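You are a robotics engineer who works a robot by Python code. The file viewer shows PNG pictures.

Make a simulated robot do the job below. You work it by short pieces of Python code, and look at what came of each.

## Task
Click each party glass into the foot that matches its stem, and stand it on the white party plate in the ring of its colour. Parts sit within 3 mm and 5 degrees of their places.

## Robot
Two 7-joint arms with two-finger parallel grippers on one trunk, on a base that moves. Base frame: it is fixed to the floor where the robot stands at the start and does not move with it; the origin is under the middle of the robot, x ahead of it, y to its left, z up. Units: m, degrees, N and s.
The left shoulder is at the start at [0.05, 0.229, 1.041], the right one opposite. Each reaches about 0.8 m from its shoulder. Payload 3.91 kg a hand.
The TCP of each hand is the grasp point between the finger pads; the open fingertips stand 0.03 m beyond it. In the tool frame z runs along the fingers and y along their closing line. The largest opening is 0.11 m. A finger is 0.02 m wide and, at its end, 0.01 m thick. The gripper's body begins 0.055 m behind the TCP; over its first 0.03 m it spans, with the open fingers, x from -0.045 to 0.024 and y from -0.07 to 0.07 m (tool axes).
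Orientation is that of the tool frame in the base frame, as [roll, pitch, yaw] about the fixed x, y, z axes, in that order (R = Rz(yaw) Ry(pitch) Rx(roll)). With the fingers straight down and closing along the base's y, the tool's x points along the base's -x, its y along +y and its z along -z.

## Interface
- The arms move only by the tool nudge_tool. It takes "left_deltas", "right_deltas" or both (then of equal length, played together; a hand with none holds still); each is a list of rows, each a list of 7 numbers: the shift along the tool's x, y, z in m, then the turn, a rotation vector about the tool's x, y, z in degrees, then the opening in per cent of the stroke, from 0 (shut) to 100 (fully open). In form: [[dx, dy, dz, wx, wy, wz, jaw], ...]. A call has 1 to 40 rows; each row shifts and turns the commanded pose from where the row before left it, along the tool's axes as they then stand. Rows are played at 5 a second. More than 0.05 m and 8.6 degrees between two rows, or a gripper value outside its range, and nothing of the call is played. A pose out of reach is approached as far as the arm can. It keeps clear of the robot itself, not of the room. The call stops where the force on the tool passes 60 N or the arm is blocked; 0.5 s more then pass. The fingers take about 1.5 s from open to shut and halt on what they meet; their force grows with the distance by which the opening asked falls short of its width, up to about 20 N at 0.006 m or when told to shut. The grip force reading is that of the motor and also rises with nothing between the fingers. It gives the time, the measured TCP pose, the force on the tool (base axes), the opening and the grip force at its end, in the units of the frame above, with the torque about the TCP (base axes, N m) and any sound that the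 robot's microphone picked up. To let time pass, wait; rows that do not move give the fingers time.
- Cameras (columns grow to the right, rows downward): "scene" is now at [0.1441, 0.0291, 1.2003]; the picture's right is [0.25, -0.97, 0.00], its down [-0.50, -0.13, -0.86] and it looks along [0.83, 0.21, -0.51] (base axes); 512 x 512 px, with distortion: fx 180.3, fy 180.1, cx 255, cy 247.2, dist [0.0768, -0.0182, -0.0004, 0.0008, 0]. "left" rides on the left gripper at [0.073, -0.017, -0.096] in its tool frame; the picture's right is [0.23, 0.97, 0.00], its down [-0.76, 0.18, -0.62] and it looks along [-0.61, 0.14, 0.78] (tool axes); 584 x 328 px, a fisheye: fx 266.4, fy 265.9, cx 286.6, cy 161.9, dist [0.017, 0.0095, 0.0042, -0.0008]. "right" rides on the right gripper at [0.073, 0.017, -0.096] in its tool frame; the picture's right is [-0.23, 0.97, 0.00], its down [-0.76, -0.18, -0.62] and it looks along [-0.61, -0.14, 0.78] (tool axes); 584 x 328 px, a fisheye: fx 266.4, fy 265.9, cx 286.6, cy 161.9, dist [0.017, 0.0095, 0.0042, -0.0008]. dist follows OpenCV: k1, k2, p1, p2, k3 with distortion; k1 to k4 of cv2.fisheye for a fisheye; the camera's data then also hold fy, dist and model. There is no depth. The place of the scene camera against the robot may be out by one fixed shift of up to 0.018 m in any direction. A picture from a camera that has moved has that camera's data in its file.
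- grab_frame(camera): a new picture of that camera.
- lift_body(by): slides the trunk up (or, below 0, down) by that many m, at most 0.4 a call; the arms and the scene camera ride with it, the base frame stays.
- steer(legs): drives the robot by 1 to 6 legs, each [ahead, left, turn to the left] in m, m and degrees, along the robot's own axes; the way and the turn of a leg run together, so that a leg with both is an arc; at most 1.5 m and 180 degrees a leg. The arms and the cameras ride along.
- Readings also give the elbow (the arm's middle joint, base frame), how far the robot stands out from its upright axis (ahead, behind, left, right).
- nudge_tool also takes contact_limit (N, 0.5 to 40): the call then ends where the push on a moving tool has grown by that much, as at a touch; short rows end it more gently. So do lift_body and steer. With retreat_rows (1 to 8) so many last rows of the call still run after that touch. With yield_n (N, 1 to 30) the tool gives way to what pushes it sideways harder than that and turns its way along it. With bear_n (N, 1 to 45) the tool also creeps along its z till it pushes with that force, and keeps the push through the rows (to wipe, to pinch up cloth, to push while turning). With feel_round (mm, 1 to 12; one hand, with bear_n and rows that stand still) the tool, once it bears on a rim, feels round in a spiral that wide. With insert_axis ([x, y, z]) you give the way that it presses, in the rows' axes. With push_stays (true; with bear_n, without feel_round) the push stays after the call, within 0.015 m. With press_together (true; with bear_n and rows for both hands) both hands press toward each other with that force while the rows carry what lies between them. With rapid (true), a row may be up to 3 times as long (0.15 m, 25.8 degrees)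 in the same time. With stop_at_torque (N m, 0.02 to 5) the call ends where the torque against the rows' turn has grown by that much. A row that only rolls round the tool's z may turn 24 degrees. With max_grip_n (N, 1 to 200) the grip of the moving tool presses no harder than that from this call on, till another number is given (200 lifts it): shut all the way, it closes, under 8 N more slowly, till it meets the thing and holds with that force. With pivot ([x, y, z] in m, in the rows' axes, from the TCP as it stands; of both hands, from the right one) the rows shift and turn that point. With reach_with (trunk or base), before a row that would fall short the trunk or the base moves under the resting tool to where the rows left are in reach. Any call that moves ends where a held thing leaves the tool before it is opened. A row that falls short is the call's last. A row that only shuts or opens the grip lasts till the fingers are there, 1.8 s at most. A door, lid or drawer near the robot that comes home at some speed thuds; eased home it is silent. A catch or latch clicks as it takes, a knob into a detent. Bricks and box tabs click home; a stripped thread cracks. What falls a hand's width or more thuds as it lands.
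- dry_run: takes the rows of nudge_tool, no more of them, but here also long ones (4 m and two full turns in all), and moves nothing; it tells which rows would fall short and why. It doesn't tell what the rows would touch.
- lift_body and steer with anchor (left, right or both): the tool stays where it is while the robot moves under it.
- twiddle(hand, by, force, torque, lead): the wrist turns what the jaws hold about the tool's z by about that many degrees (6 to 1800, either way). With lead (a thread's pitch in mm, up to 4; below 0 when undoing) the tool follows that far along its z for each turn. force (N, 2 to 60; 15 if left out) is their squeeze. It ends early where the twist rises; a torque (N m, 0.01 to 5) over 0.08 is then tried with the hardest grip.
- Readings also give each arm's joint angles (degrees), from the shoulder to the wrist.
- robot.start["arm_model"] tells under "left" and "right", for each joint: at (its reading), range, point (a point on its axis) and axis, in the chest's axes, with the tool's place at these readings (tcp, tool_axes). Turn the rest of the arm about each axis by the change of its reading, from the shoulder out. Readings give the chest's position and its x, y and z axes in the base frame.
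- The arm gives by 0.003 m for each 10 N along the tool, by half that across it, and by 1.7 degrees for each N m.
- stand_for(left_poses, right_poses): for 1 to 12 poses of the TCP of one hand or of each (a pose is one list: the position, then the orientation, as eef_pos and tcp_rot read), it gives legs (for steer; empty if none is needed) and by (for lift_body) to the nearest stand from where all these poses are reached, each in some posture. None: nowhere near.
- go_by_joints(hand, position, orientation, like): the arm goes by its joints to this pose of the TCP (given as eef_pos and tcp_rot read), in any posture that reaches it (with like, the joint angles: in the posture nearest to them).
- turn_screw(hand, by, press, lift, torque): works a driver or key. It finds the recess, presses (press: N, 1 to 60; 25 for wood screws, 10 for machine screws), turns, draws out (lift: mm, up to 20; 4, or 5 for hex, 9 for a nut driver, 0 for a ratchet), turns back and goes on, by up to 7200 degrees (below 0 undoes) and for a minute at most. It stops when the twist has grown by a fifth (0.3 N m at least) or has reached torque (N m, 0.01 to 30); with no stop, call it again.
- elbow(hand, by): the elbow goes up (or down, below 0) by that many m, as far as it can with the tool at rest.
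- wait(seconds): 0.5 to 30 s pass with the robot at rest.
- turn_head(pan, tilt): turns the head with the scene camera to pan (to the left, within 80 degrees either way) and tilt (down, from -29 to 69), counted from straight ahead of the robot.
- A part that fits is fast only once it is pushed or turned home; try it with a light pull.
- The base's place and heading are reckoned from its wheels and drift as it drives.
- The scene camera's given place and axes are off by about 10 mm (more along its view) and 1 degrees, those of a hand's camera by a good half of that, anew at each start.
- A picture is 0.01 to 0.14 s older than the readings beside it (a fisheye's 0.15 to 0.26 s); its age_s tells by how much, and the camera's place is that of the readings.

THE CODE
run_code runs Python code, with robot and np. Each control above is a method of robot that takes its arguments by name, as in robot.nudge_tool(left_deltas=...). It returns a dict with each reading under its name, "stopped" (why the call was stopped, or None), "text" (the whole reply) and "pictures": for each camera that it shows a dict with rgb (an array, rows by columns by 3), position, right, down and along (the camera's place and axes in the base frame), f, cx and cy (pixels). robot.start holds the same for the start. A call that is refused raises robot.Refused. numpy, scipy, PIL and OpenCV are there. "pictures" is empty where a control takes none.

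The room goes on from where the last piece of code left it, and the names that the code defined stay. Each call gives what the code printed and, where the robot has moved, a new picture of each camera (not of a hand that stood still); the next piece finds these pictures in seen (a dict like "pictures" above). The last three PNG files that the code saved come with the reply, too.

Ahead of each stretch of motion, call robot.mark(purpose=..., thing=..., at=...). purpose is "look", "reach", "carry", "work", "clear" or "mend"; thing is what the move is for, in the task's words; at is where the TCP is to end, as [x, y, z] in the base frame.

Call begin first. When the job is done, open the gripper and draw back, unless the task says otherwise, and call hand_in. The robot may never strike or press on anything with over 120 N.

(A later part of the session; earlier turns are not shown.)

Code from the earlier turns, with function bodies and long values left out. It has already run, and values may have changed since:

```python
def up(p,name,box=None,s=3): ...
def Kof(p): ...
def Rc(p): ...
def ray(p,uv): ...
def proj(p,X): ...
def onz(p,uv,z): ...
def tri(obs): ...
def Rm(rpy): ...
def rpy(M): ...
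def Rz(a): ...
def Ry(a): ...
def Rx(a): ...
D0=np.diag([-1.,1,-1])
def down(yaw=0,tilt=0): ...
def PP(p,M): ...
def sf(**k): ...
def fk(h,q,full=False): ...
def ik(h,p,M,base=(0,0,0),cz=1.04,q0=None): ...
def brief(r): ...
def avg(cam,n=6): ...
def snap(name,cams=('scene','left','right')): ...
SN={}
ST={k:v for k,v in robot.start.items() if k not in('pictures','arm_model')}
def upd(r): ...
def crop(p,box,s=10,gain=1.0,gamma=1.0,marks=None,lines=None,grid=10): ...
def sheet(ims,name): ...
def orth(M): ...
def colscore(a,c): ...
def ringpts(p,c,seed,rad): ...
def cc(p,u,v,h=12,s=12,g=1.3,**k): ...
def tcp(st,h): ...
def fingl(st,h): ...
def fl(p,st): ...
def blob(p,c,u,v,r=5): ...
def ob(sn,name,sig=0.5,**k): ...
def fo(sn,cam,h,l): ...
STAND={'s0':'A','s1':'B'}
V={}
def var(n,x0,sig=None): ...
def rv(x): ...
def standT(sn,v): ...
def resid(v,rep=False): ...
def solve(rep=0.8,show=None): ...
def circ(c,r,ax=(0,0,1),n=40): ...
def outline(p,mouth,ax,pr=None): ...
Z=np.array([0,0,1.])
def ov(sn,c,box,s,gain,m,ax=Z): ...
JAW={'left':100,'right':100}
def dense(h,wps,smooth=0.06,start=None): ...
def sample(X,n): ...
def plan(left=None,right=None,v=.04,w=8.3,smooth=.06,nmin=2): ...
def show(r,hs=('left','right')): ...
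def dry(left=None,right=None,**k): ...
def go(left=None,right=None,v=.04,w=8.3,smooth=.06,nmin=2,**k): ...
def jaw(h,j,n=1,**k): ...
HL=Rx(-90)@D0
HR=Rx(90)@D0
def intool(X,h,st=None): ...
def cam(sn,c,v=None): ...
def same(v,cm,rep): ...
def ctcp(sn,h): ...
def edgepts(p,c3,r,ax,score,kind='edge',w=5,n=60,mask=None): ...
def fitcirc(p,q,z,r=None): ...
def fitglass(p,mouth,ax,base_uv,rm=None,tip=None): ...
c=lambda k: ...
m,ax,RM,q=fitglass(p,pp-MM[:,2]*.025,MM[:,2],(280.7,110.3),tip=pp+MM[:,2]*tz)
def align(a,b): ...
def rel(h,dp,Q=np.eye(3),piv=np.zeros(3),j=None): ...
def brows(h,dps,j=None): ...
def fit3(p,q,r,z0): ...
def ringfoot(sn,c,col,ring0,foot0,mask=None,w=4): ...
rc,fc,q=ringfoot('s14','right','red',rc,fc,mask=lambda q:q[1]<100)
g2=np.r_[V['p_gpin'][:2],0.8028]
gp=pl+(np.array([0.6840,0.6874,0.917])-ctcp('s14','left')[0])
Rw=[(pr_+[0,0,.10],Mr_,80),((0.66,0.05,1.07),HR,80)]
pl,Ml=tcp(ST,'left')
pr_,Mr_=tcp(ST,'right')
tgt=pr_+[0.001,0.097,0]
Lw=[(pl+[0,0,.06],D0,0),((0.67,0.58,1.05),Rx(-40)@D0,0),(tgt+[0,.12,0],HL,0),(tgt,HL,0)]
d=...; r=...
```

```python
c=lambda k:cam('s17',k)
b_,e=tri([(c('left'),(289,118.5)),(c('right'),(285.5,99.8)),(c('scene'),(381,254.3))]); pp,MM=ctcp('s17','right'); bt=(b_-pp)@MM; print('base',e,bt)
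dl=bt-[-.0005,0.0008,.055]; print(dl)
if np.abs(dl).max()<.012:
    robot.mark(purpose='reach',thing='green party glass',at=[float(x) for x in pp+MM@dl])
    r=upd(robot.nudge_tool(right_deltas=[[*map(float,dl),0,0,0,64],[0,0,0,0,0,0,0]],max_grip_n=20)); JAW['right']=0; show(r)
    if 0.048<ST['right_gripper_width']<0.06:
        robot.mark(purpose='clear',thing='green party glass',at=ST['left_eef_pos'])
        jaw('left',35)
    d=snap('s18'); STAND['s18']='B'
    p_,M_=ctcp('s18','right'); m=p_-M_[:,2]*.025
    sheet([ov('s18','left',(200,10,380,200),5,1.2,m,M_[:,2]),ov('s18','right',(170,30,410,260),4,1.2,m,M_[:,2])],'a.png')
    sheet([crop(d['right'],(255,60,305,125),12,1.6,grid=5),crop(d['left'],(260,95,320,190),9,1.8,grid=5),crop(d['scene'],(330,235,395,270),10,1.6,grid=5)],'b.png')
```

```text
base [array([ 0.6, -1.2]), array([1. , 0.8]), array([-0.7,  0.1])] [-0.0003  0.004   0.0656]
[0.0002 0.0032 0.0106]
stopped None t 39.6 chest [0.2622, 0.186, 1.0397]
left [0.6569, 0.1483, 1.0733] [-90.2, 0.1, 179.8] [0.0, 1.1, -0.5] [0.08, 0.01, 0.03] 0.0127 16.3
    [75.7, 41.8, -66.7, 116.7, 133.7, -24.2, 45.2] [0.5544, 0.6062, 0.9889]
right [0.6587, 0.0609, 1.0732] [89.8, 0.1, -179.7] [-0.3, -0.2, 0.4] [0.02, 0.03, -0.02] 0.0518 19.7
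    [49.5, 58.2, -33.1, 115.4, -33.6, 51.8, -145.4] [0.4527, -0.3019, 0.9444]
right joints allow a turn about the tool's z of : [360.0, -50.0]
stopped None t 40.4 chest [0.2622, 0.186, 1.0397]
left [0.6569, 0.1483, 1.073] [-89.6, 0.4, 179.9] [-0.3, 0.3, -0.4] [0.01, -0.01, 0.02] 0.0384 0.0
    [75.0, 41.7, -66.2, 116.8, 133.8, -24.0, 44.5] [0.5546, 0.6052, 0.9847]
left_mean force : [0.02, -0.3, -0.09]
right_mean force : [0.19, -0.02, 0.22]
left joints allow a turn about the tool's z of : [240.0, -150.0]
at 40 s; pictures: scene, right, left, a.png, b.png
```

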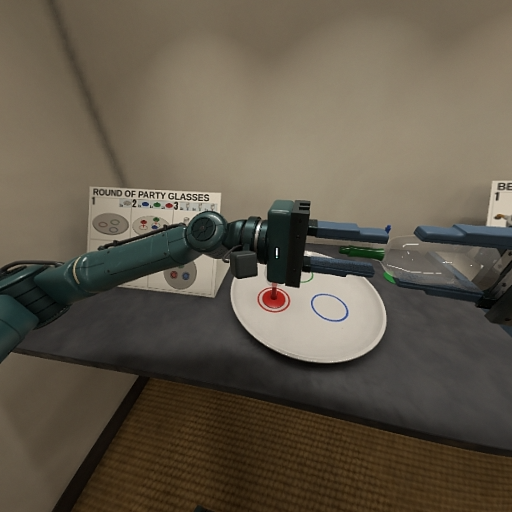

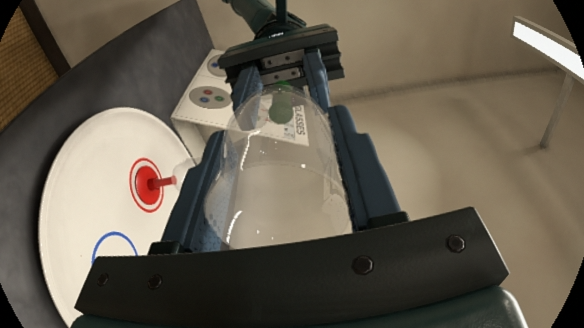

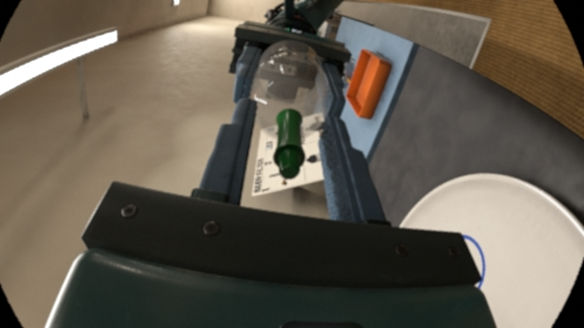

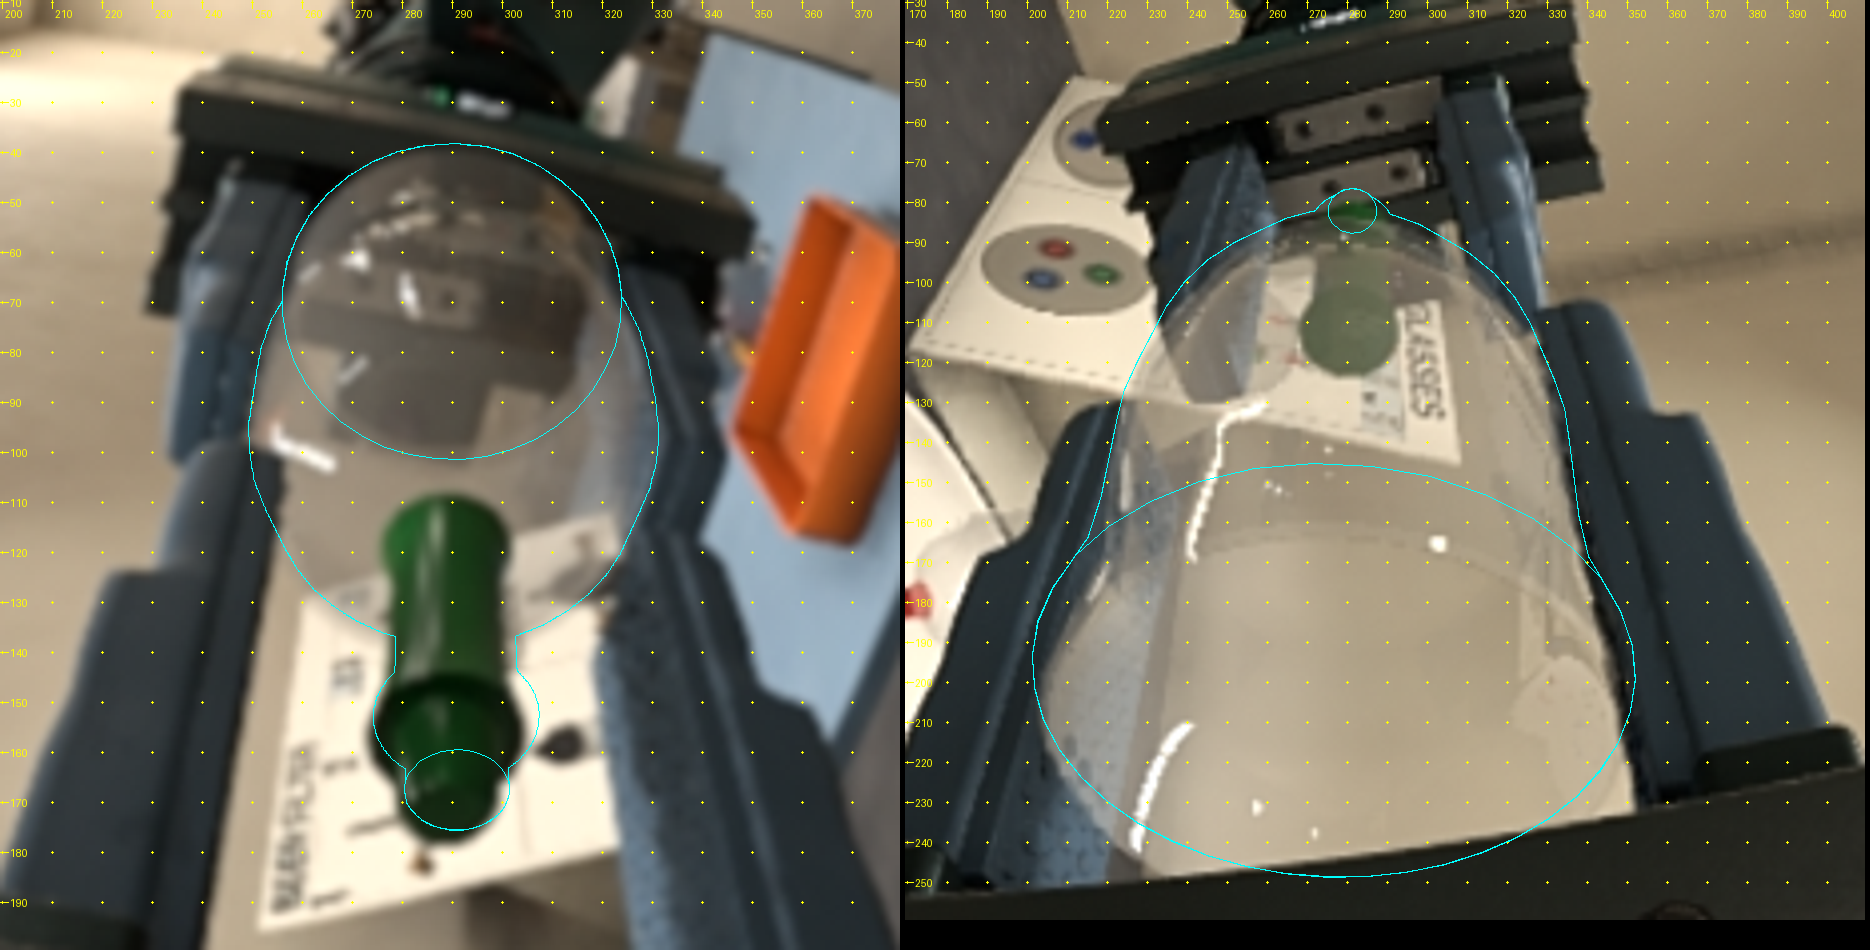

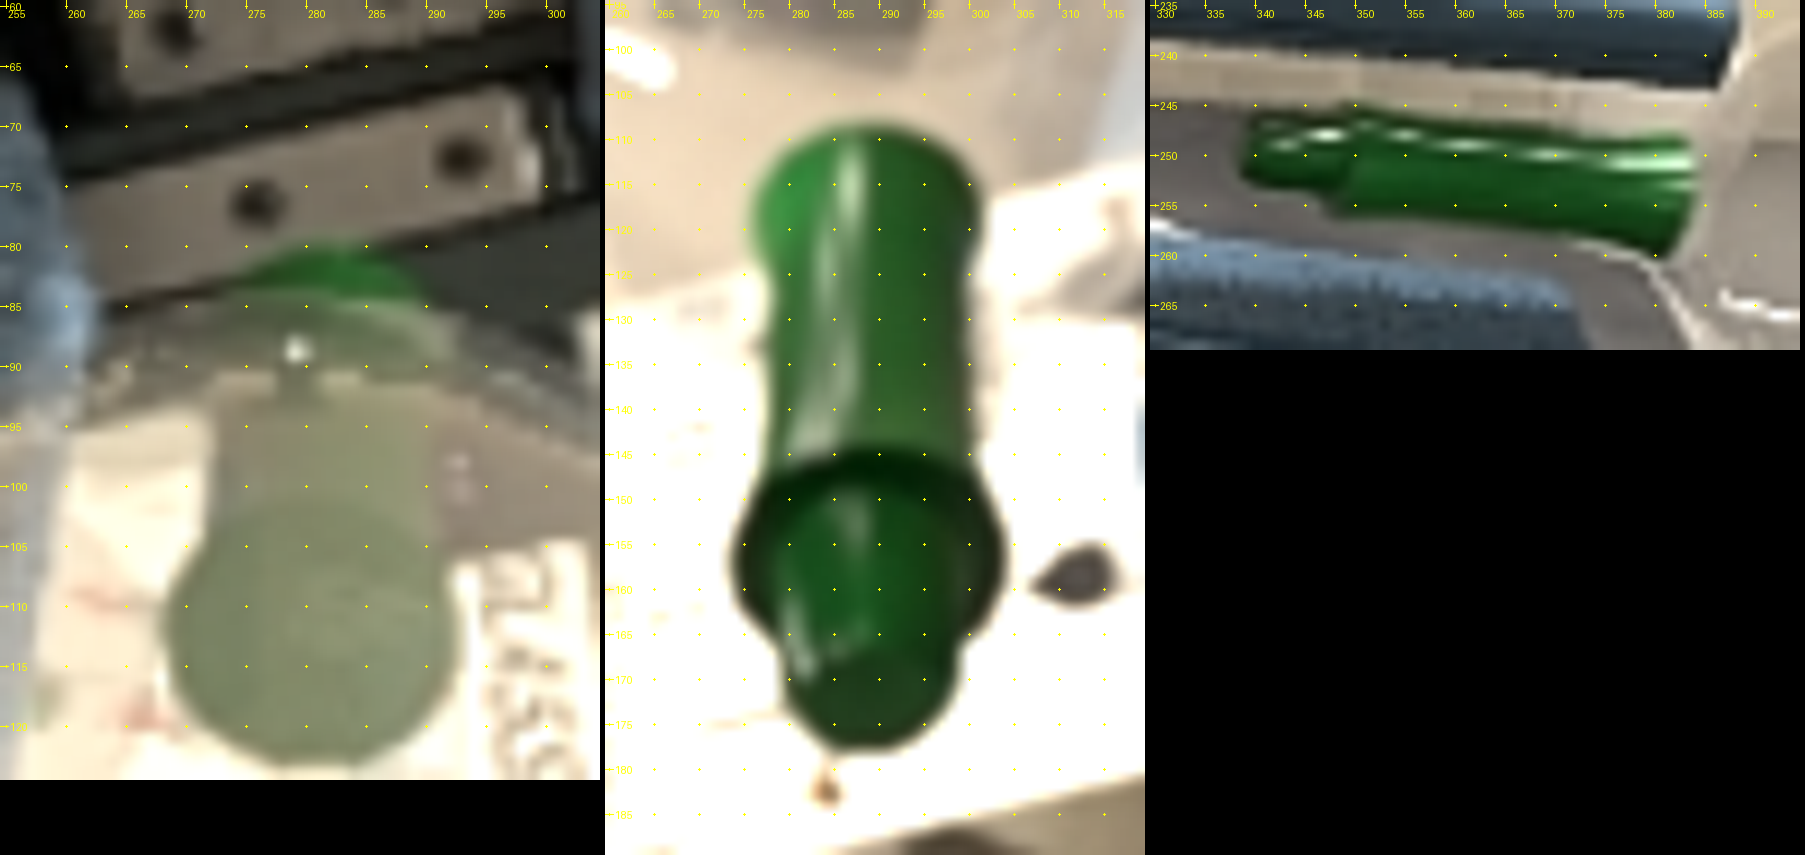

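```python
p=cam('s18','scene')
print('near edge',onz(p,[(2,344),(150,371),(300,401),(500,444)],.803)); print('far edge',onz(p,[(230,239),(330,244.5),(415,250.5)],.803))
print('card base',onz(cam('s1','scene'),(232.6,259.4),.806))
sheet([crop(p,(0,170,512,470),3,1.3,grid=50,marks=[(2,344),(150,371),(300,401),(500,444),(230,239),(330,244.5),(415,250.5)])],'a.png')
Rp=[PP((0.991,-0.092,0.905),down(-10)),PP((0.935,0.1986,0.917),down(20)),PP((1.112,-0.0695,0.917),down(-20))]
Lp=[PP((1.043,0.564,0.905),down(20)),PP((0.814,0.115,0.917),down(-20))]
sf(left_poses=Lp,right_poses=Rp); sf(right_poses=Rp); sf(left_poses=Lp)
for b in [(0.45,0.2,4.5),(0.46,0.19,4.5)]:
  for cz in (1.04,1.2,1.25):
    print(b,cz,ik('right',(1.112,-0.0695,0.917),down(-20),b,cz),ik('left',(1.043,0.564,0.905),down(20),b,cz))
```

```text
near edge [[ 0.5366  0.8215  0.803 ]
 [ 0.5654  0.4644  0.803 ]
 [ 0.5914  0.1777  0.803 ]
 [ 0.6182 -0.1025  0.803 ]]
far edge [[ 1.1062  0.5148  0.803 ]
 [ 1.1589  0.0837  0.803 ]
 [ 1.1835 -0.2144  0.803 ]]
card base [0.9533 0.4431 0.806 ]
{'text': 'legs: None\nby: None', 'legs': None, 'by': None}
{'text': 'legs: [[0.15, -0.075, 0.0], [0.0, 0.0, 30.0]]\nby: 0.0', 'legs': [[0.15, -0.075, 0.0], [0.0, 0.0, 30.0]], 'by': 0.0}
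{'text': 'legs: [[0.15, 0.075, 0.0], [0.0, 0.0, -15.0]]\nby: 0.0', 'legs': [[0.15, 0.075, 0.0], [0.0, 0.0, -15.0]], 'by': 0.0}
(0.45, 0.2, 4.5) 1.04 (array([  97.,   23.,  -91.,   30.,  -88.,   96., -149.]), np.float64(0.0), np.float64(0.0), array([ 0.82, -0.11,  1.07])) (array([ 95.,  31., -89.,  45.,  91., -96.,  30.]), np.float64(0.0), np.float64(0.0), array([0.75, 0.59, 1.07]))
(0.45, 0.2, 4.5) 1.2 (array([  82.,   22.,  -92.,   26.,  -89.,   81., -151.]), np.float64(0.0), np.float64(0.0), array([ 0.82, -0.1 ,  1.16])) (array([ 80.,  29., -91.,  41.,  89., -79.,  28.]), np.float64(0.0), np.float64(0.0), array([0.75, 0.58, 1.15]))
(0.45, 0.2, 4.5) 1.25 (array([  76.,   12.,  -92.,    8.,  -87.,   76., -160.]), np.float64(0.8), np.float64(0.2), array([ 0.82, -0.05,  1.18])) (array([ 75.,  24., -92.,  32.,  89., -74.,  24.]), np.float64(0.0), np.float64(0.0), array([0.75, 0.56, 1.18]))
(0.46, 0.19, 4.5) 1.04 (array([  97.,   27.,  -91.,   39.,  -88.,   96., -144.]), np.float64(0.0), np.float64(0.0), array([ 0.82, -0.13,  1.07])) (array([ 95.,  34., -89.,  49.,  91., -96.,  31.]), np.float64(0.0), np.float64(0.0), array([0.75, 0.6 , 1.06]))
(0.46, 0.19, 4.5) 1.2 (array([  82.,   25.,  -92.,   36.,  -90.,   80., -145.]), np.float64(0.0), np.float64(0.0), array([ 0.82, -0.13,  1.16])) (array([ 80.,  32., -91.,  45.,  89., -79.,  29.]), np.float64(0.0), np.float64(0.0), array([0.75, 0.59, 1.15]))
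(0.46, 0.19, 4.5) 1.25 (array([  77.,   21.,  -93.,   27.,  -89.,   76., -149.]), np.float64(0.0), np.float64(0.0), array([ 0.82, -0.1 ,  1.18])) (array([ 75.,  28., -92.,  38.,  89., -74.,  26.]), np.float64(0.0), np.float64(0.0), array([0.75, 0.57, 1.18]))
at 40 s; pictures: scene, a.png
```

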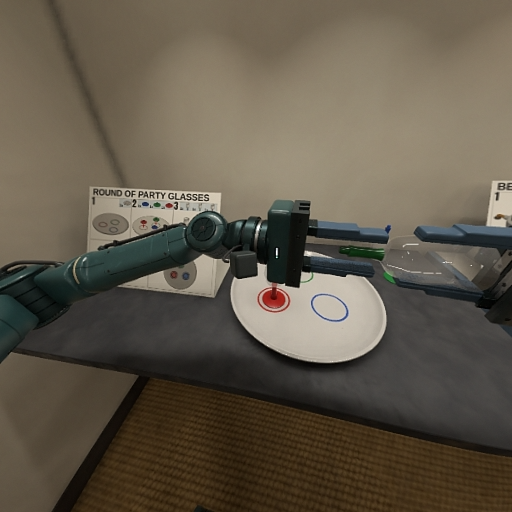

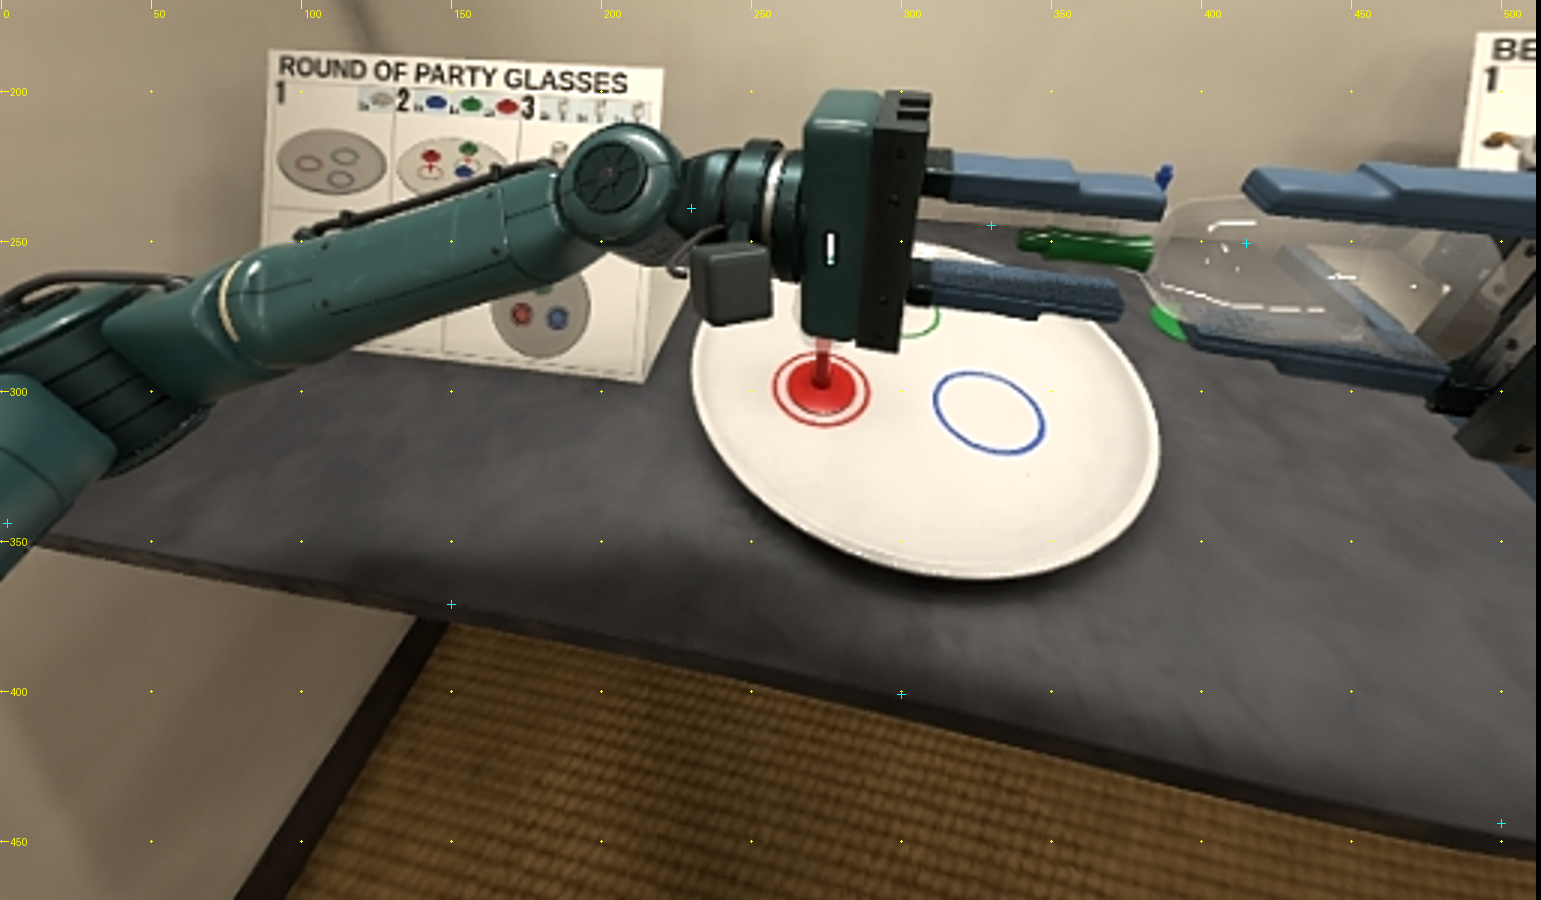

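```python
p0=cam('s0','scene')
g0=np.asarray(p0['rgb'],float).mean(2)
def vedge(g,u,v0,w=6,sign=1):
    k=np.arange(v0-w,v0+w+1); pr=g[k,u-1:u+2].mean(1); gr=sign*np.diff(pr); j=gr.argmax(); ww=np.clip(gr[max(j-1,0):j+2],0,None); return (u,(k[max(j-1,0):j+2][:len(ww)]+.5)@ww/ww.sum())
fl_=[vedge(g0,u,v) for u,v in [(200,302),(250,310),(300,318),(350,326),(400,334),(440,340)]]
print(onz(p0,fl_,0))
p=cam('s2','scene'); g1=np.asarray(p['rgb'],float).mean(2)
fe=[vedge(g1,u,v,4,-1) for u,v in [(230,238),(270,241),(330,244),(360,246)]]; print(onz(p,fe,.803))
p2=cam('s1','right'); g1=np.asarray(p2['rgb'],float).mean(2)
fe2=[vedge(g1,u,v,4,1) for u,v in [(290,240),(330,231),(380,219),(410,210),(495,183)]]; print(onz(p2,fe2,.803))
g3=np.r_[V['p_bpin'][:2],0.8028]
sheet([crop(p0,(160,270,470,360),5,2,grid=50,marks=fl_)],'a.png')
sheet([ov('s2','scene',(350,220,400,265),12,1.6,g3),ov('s14','right',(60,220,140,300),7,1.6,g3),ov('s1','right',(215,210,300,260),7,1.6,g3)],'b.png')
sheet([crop(SN['s2']['right'],(170,80,330,260),6,1.5,grid=50),crop(SN['s6']['left'],(380,0,584,200),4,1.5,grid=50)],'c.png')
```

```text
[[ 1.1016  0.7927  0.    ]
 [ 1.1397  0.3557  0.    ]
 [ 1.1718 -0.0421  0.    ]
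 [ 1.2031 -0.3952  0.    ]
 [ 1.2308 -0.7075  0.    ]
 [ 1.25   -0.9331  0.    ]]
[[ 1.1256  0.5227  0.803 ]
 [ 1.14    0.3356  0.803 ]
 [ 1.1619  0.0833  0.803 ]
 [ 1.1717 -0.0297  0.803 ]]
[[1.1666 0.0399 0.803 ]
 [1.1576 0.1462 0.803 ]
 [1.1454 0.2757 0.803 ]
 [1.1387 0.3548 0.803 ]
 [1.1179 0.6072 0.803 ]]
at 40 s; pictures: a.png, b.png, c.png
```

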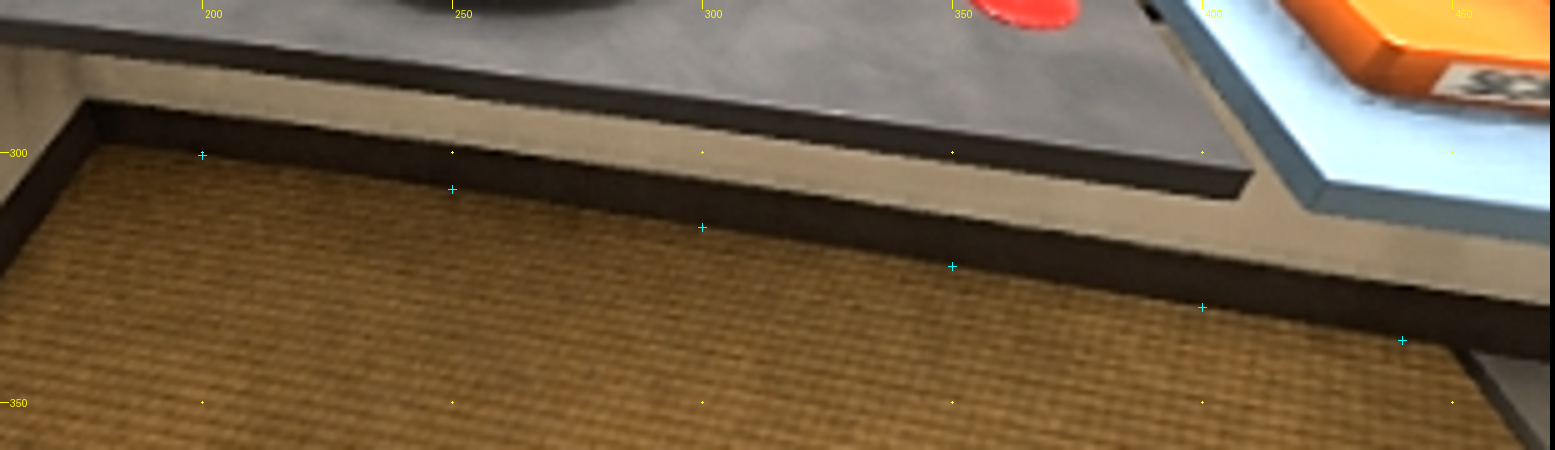

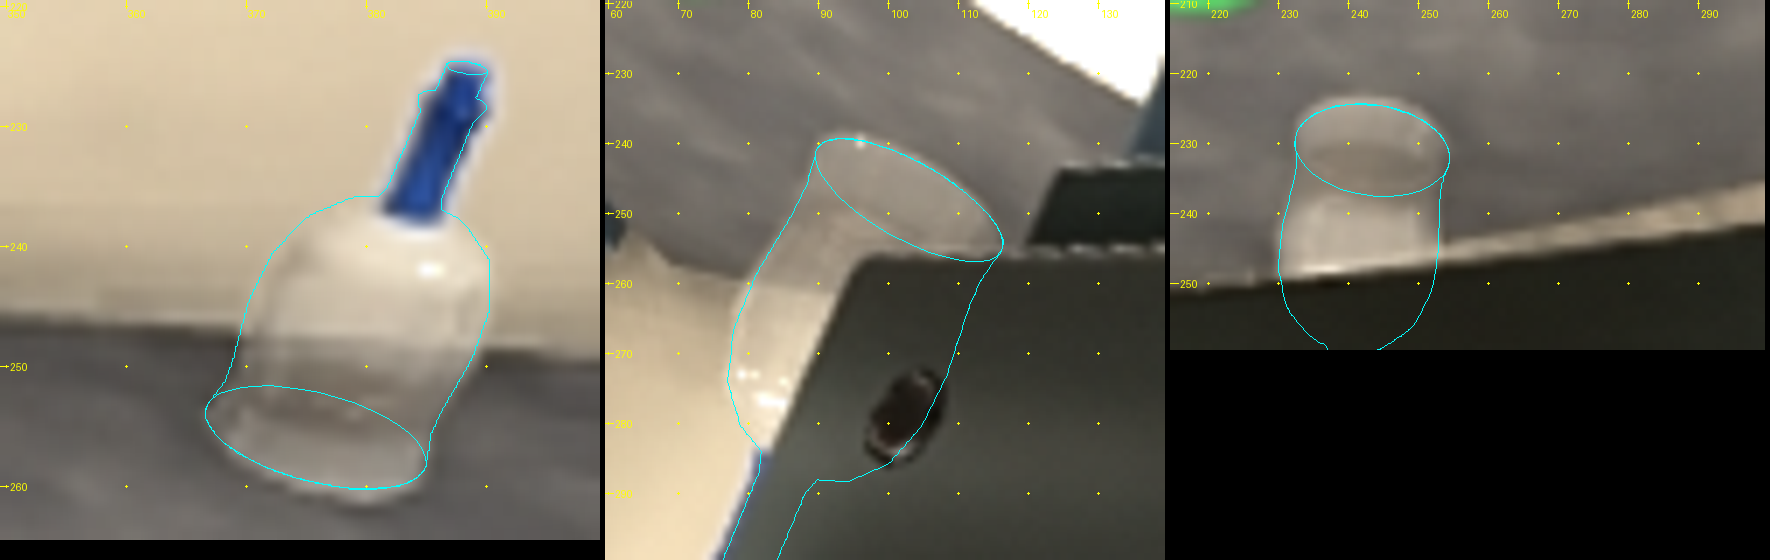

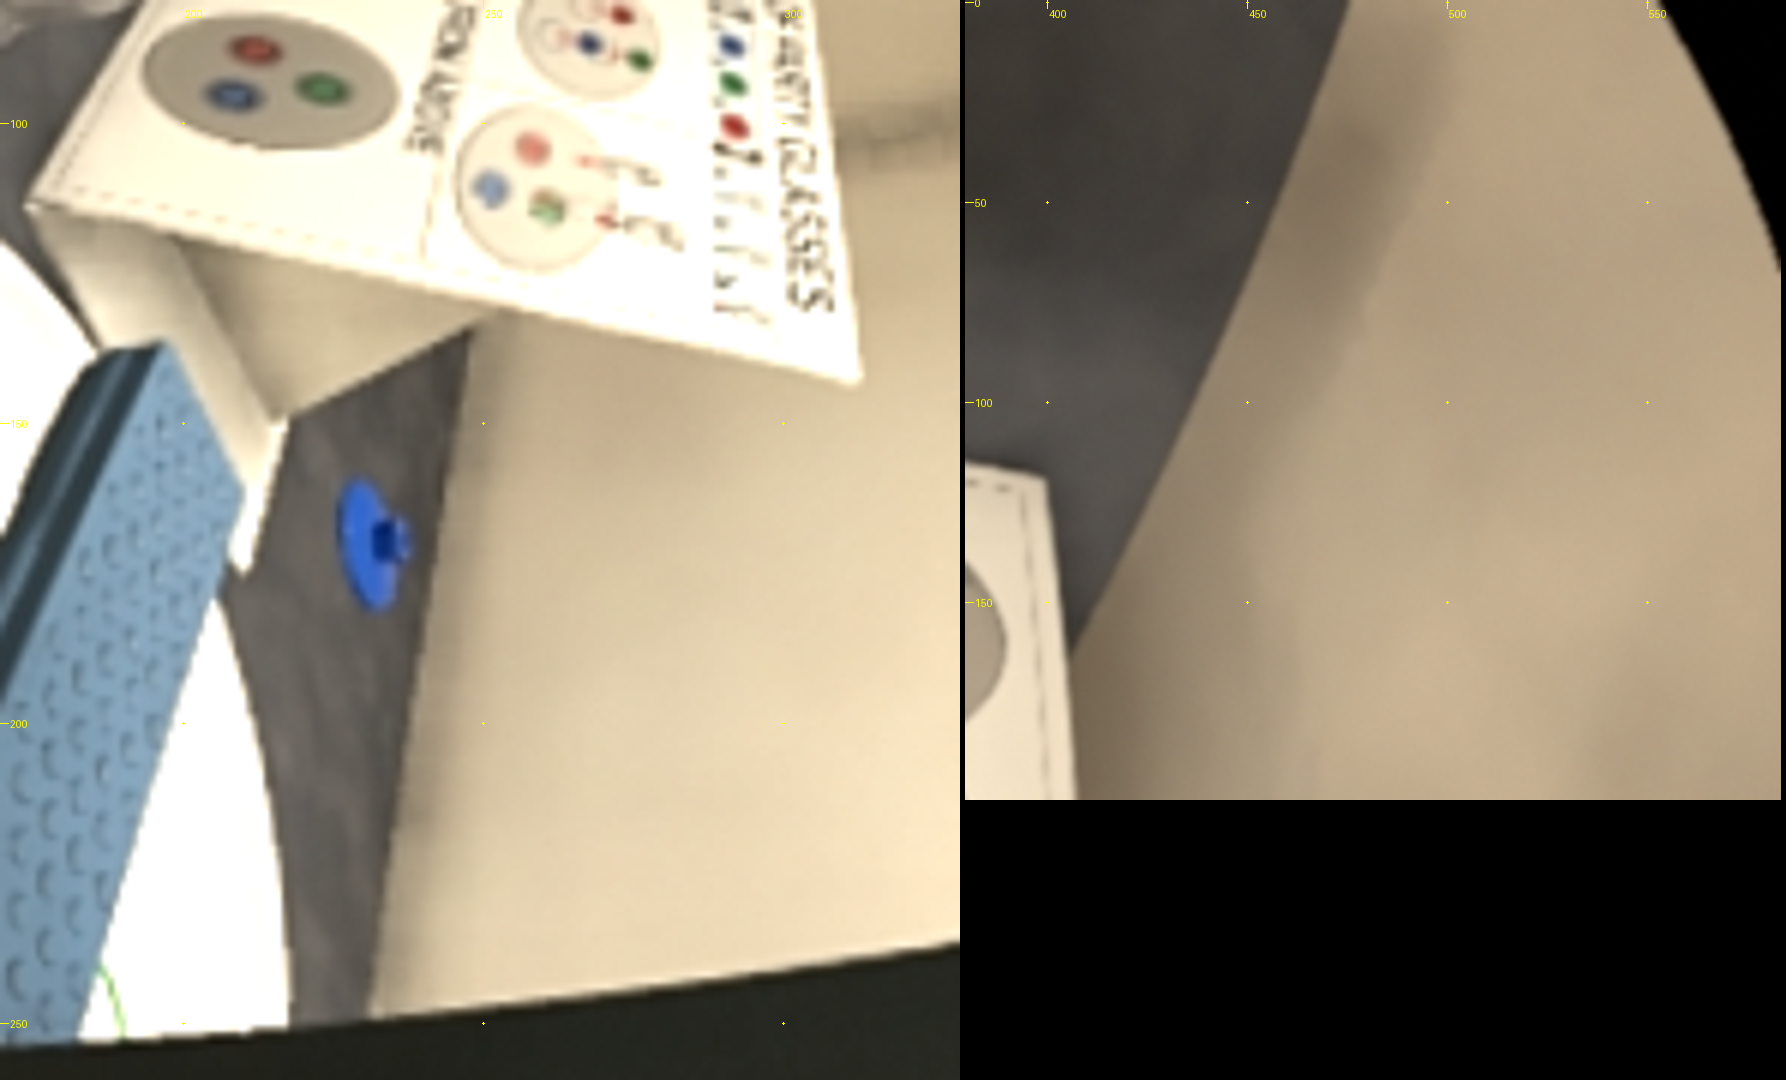

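```python
b=(0.412,0.11,25); cz=1.2
qr=[93,58,-79,84,-89,103,-144]; ql=[99,62,-85,90,90,-100,30]
for n,p_,M_ in [('gfoot',(0.991,-0.092,0.905),down(5)),('gring',(0.935,0.1986,0.917),down(20)),('bglass',(1.11,-0.0695,0.917),down(5)),('bglass8',(1.11,-0.0695,0.917),down(5,8))]:
    print(n,ik('right',p_,M_,b,cz,qr))
for b in [(0.412,0.26,-15),(0.40,0.30,-20)]:
  for n,p_,M_ in [('bfoot',(1.043,0.564,0.905),down(5)),('bring',(0.814,0.115,0.917),down(-20))]:
    print(n,ik('left',p_,M_,b,cz,ql))
print(ST['robot x, y, heading'],ST['chest position'],ST['chest axes'],ST['stands out'])
```

```text
gfoot (array([  74.,   72.,  -89.,   93.,  -96.,   76., -138.]), np.float64(0.0), np.float64(0.0), array([ 0.78, -0.29,  1.17]))
gring (array([  76.,   31.,  -86.,   84., -102.,   85., -121.]), np.float64(0.0), np.float64(0.0), array([ 0.86, -0.09,  1.13]))
bglass (array([  77.,   50.,  -84.,   53.,  -94.,   82., -157.]), np.float64(0.0), np.float64(0.0), array([ 0.84, -0.19,  1.15]))
bglass8 (array([  76.,   56.,  -84.,   64.,  -99.,   74., -150.]), np.float64(0.0), np.float64(0.0), array([ 0.83, -0.22,  1.15]))
bfoot (array([ 78.,  56., -90.,  62.,  89., -78.,  27.]), np.float64(0.0), np.float64(0.0), array([0.76, 0.66, 1.16]))
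bring (array([ 78.,   8., -92.,  87.,  78., -86.,  75.]), np.float64(0.0), np.float64(0.0), array([0.82, 0.41, 1.13]))
bfoot (array([ 78.,  59., -91.,  66.,  89., -77.,  32.]), np.float64(0.0), np.float64(0.0), array([0.77, 0.68, 1.16]))
bring (array([ 78.,   8., -92.,  81.,  79., -85.,  74.]), np.float64(0.0), np.float64(0.0), array([0.82, 0.41, 1.14]))
[0.2626, 0.1841, -0.3] [0.2622, 0.186, 1.0397] [[1.0, -0.0069, 0.0], [0.0069, 1.0, 0.0], [0.0, 0.0, 1.0]] [0.449, 0.295, 0.49, 0.561]
at 40 s; pictures: none, as the robot has not moved
```

```python
robot.mark(purpose='carry',thing='green party glass',at=[0.991,-0.092,0.933])
r=upd(robot.lift_body(by=0.16)); show(r)
r=upd(robot.steer(legs=[[0.131,-0.1065,25]])); show(r); print(ST['robot x, y, heading'])
d=snap('s19'); STAND['s19']='C'
p=cam('s19','scene')
L_=[proj(p,circ(np.r_[V['ring'+c],V['ringz']],.0434)) for c in('red','green','blue')]
sheet([crop(p,(170,240,512,480),4,1.2,grid=20,lines=L_,marks=proj(p,[V['p_gsock'],V['p_bpin'],V['p_bsock']]))],'a.png')
```

```text
stopped None t 42.9 chest [0.2627, 0.1883, 1.199]
left [0.6578, 0.1479, 1.2319] [-89.6, 0.4, 179.9] [-0.2, -0.9, 0.0] [-0.01, -0.02, -0.01] 0.0384 0.1
    [76.1, 42.0, -67.5, 116.7, 135.7, -23.5, 43.1] [0.5528, 0.6054, 1.1495]
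right [0.6591, 0.0617, 1.2321] [89.8, 0.1, -179.7] [0.4, 1.2, 0.1] [-0.07, 0.02, -0.03] 0.0527 20.3
    [50.1, 58.7, -33.9, 115.4, -33.0, 51.5, -145.9] [0.4515, -0.3047, 1.1024]
stopped None t 44.8 chest [0.4131, 0.1097, 1.1989]
left [0.7883, 0.2401, 1.2317] [-89.7, 0.1, -155.4] [0.1, -0.6, -0.1] [0.0, -0.02, -0.03] 0.0384 0.0
    [76.4, 41.9, -67.6, 116.7, 135.6, -23.4, 43.5] [0.5033, 0.6116, 1.1483]
right [0.8249, 0.1612, 1.2335] [89.8, 0.0, -155.1] [0.5, 0.6, 0.1] [0.0, 0.04, 0.04] 0.0527 19.5
    [50.1, 58.7, -33.9, 115.4, -33.0, 51.5, -145.9] [0.7899, -0.2572, 1.104]
[0.4154, 0.1118, 24.2]
at 45 s; pictures: scene, right, left, a.png
```

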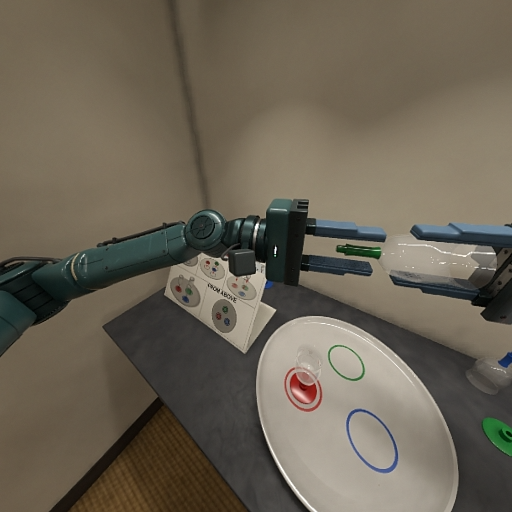

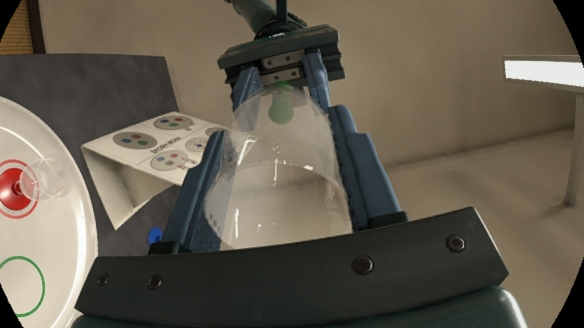

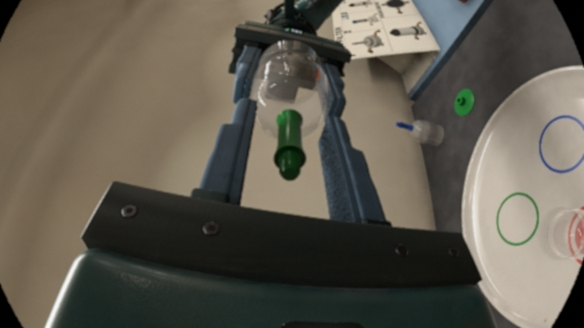

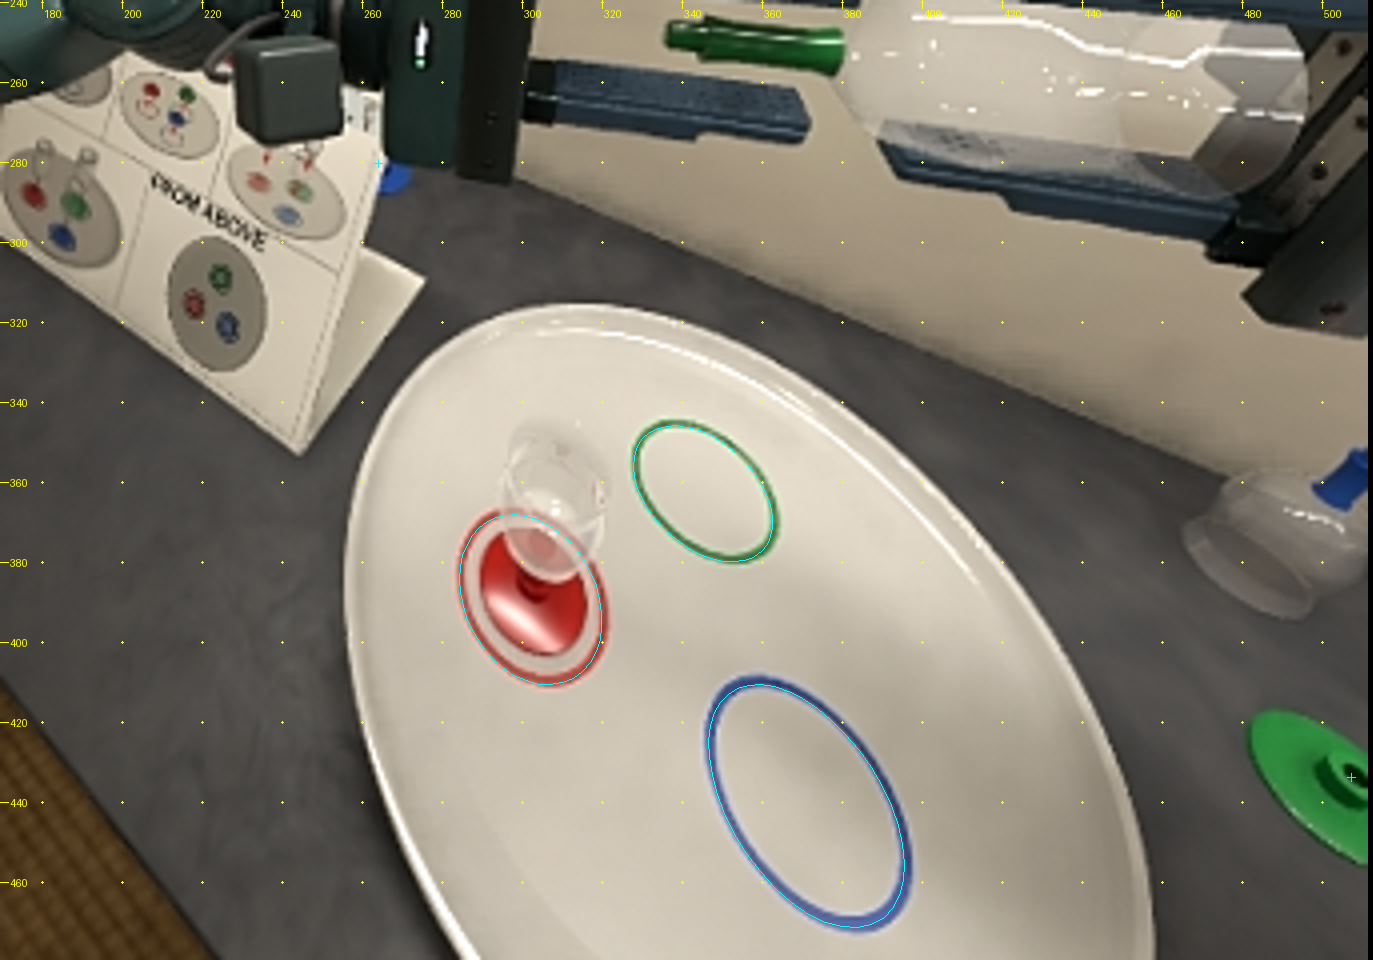

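```python
p=cam('s19','right'); pp,MM=ctcp('s19','right')
m,ax,_,q=fitglass(p,pp+MM@[-.003,-.001,-.027],MM@[.02,.014,1],(280.2,112.2),rm=RM); print('mouth',(m-pp)@MM,'ax',ax@MM,'tip',(m+ax*.125-pp)@MM)
axt=np.array([.017,.009,1]); axt/=np.linalg.norm(axt); tip_t=np.array([-.0008,.0004,.0985])
M_=down(3); Mi=align(M_@axt,-Z)@M_
pl,Ml=tcp(ST,'left'); pr_,Mr_=tcp(ST,'right'); gs=V['p_gsock'].copy(); T=gs+[0,0,.012]-Mi@tip_t
Rw=[(pr_-Mr_[:,2]*.055,Mr_,0),(T+[0,0,.07],Mi,0),(T,Mi,0)]
Lw=[(pl-Ml[:,2]*.05,Ml,80)]
o=plan(None,Rw,smooth=.04); n=len(o['right'][0]); ol=plan(Lw,None,nmin=4)['left'][0]; ol=ol+[[0,0,0,0,0,0,80]]*(n-len(ol))
t=robot.dry_run(left_deltas=ol,right_deltas=o['right'][0])['text']; print(t)
if 'every row' in t:
    r=upd(robot.nudge_tool(left_deltas=ol,right_deltas=o['right'][0])); JAW['left']=80; show(r)
    d=snap('s20'); STAND['s20']='C'
    p=cam('s20','right'); pp,MM=ctcp('s20','right')
    m,ax,_,q=fitglass(p,pp+MM@[-.003,-.001,-.027],MM@[.02,.014,1],(280.2,112.2),rm=RM); print('mouth',(m-pp)@MM,'ax',ax@MM,ax,'tip',(m+ax*.125-pp)@MM,m+ax*.125)
    qf=edgepts(p,np.r_[gs[:2],.805],.0324,Z,colscore(p['rgb'],'green'),w=8,mask=lambda q:q[1]<90); print('foot',fitcirc(p,qf,.805),fit3(p,qf,.0324,.805))
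    sheet([crop(p,(190,20,370,250),4,1.2,marks=np.vstack([q,qf])),crop(p,(235,25,330,130),9,1.4,grid=5)],'a.png')
```

```text
mouth [-0.0043 -0.0011 -0.0258] ax [0.0303 0.0084 0.9998] tip [-0.0005 -0.0001  0.0991]
every row is in reach
stopped None t 48.8 chest [0.4131, 0.1095, 1.1989]
left [0.7684, 0.2853, 1.2331] [-89.7, 0.2, -155.2] [-0.4, 0.6, -0.3] [0.0, 0.03, -0.02] 0.0876 0.1
    [69.9, 49.3, -59.5, 118.4, 140.3, -30.6, 39.1] [0.4594, 0.6271, 1.1337]
right [0.989, -0.0921, 0.93] [-179.4, 1.0, -177.1] [0.3, -0.2, -0.5] [-0.01, -0.01, 0.0] 0.0527 20.1
    [51.5, 69.5, -55.7, 95.5, -104.0, 88.5, -136.3] [0.7661, -0.2964, 1.1305]
left joints allow a turn about the tool's z of : [230.0, -150.0]
right joints allow a turn about the tool's z of : [310.0, -30.0]
mouth [-0.0036 -0.001  -0.0265] ax [0.0261 0.0088 0.9999] [-0.0081 -0.0033 -1.0003] tip [-0.0003  0.0001  0.0985] [ 0.9909 -0.0924  0.83  ]
foot (array([ 0.9943, -0.0959,  0.0324]), np.float64(0.00017624455150473247)) (array([ 0.9944, -0.096 ,  0.8048]), np.float64(0.12))
at 49 s; pictures: scene, right, left, a.png
```

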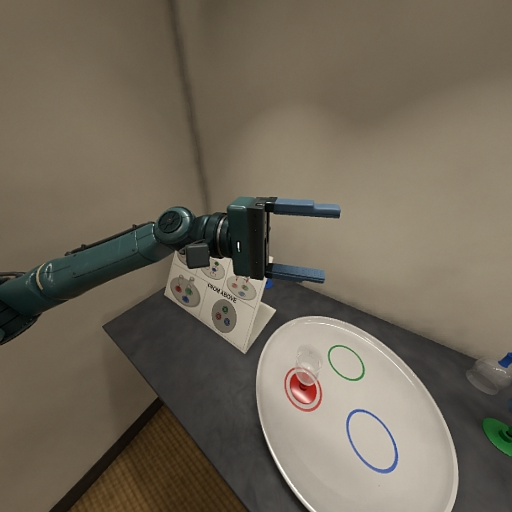

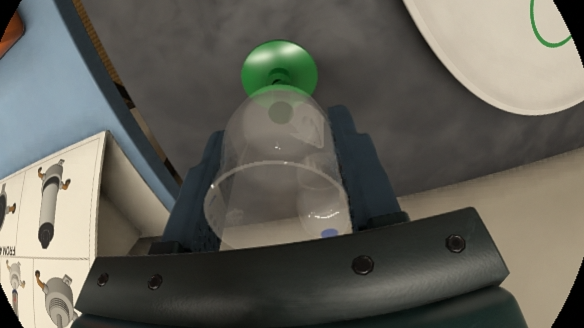

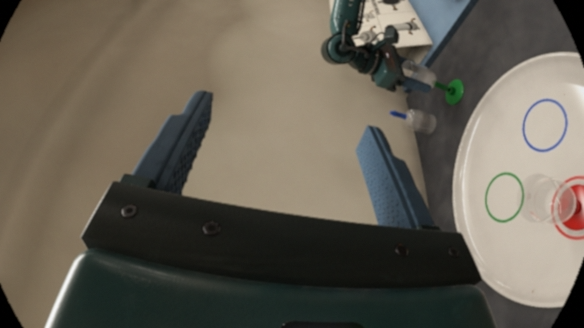

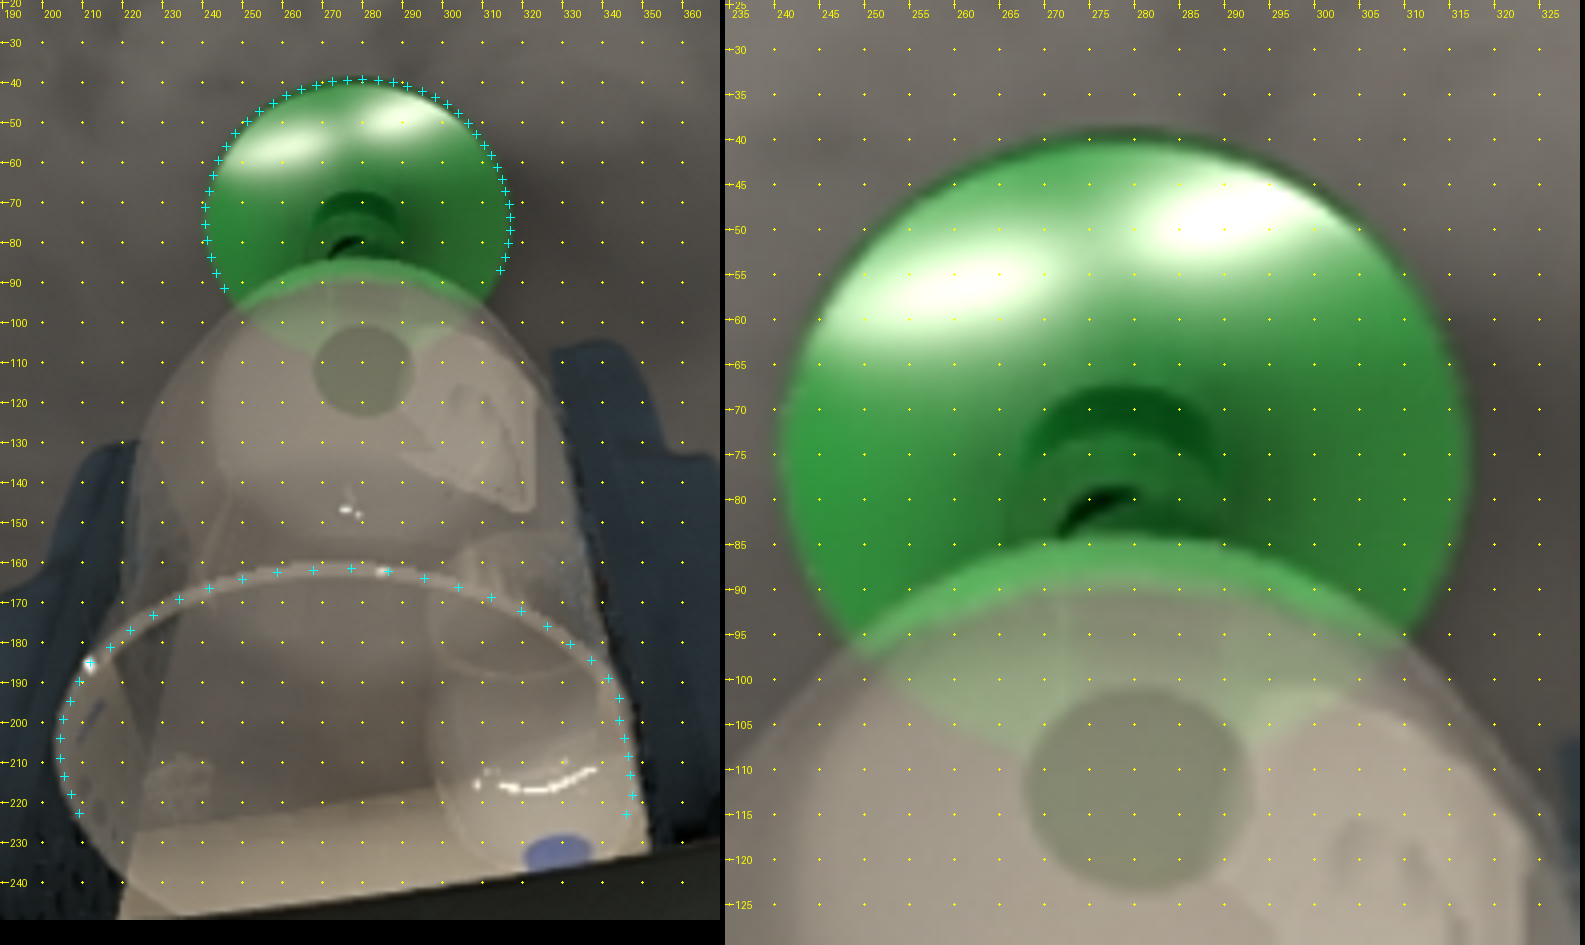

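```python
tip_t=(m+ax*.125-pp)@MM
def pinerr(sn,h,col,tip_t,vmax=92):
    p=cam(sn,h); pp,MM=ctcp(sn,h); t=pp+MM@tip_t; c0=np.r_[t[:2],.805]
    for w in(8,4):
        qf=edgepts(p,c0,.0324,Z,colscore(p['rgb'],col),w=w,mask=lambda q:q[1]<vmax); c0,e=fit3(p,qf,.0324,.805)
    print('foot',c0,e,'tip',t,'foot-tip mm',(c0-t)*1000); return c0-t
robot.mark(purpose='work',thing='green party glass into the green foot',at=[0.993,-0.096,0.909])
r=upd(robot.nudge_tool(right_deltas=brows('right',[(.002,-.002,-.003),(.0014,-.0015,-.0025),(0,0,-.001)]))); show(r,['right'])
d=snap('s21'); STAND['s21']='C'; e=pinerr('s21','right','green',tip_t)
ims=[crop(d['right'],(255,60,305,125),10,1.6,grid=5)]
if np.abs(e[:2]).max()<.0015:
    r=upd(robot.nudge_tool(right_deltas=brows('right',[(e[0],e[1],-.0005)]+[(0,0,-.002)]*6),contact_limit=5)); show(r,['right'])
    d=snap('s22'); STAND['s22']='C'; e=pinerr('s22','right','green',tip_t)
    ims+=[crop(d['right'],(255,60,305,125),10,1.6,grid=5),crop(d['left'],(420,65,475,115),10,1.6)]
sheet(ims,'a.png')
```

```text
stopped None t 49.5 chest [0.4131, 0.1095, 1.1989]
right [0.9909, -0.0946, 0.9245] [-179.4, 1.1, -177.0] [0.0, -0.1, -0.9] [0.03, 0.01, 0.05] 0.0527 20.3
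    [51.1, 69.2, -55.9, 94.4, -104.3, 87.7, -137.1] [0.7673, -0.2933, 1.1282]
right joints allow a turn about the tool's z of : [310.0, -30.0]
foot [ 0.9947 -0.0958  0.8035] 0.15 tip [ 0.9941 -0.0936  0.8244] foot-tip mm [  0.6362  -2.2492 -20.8785]
at 50 s; pictures: scene, right, a.png
```

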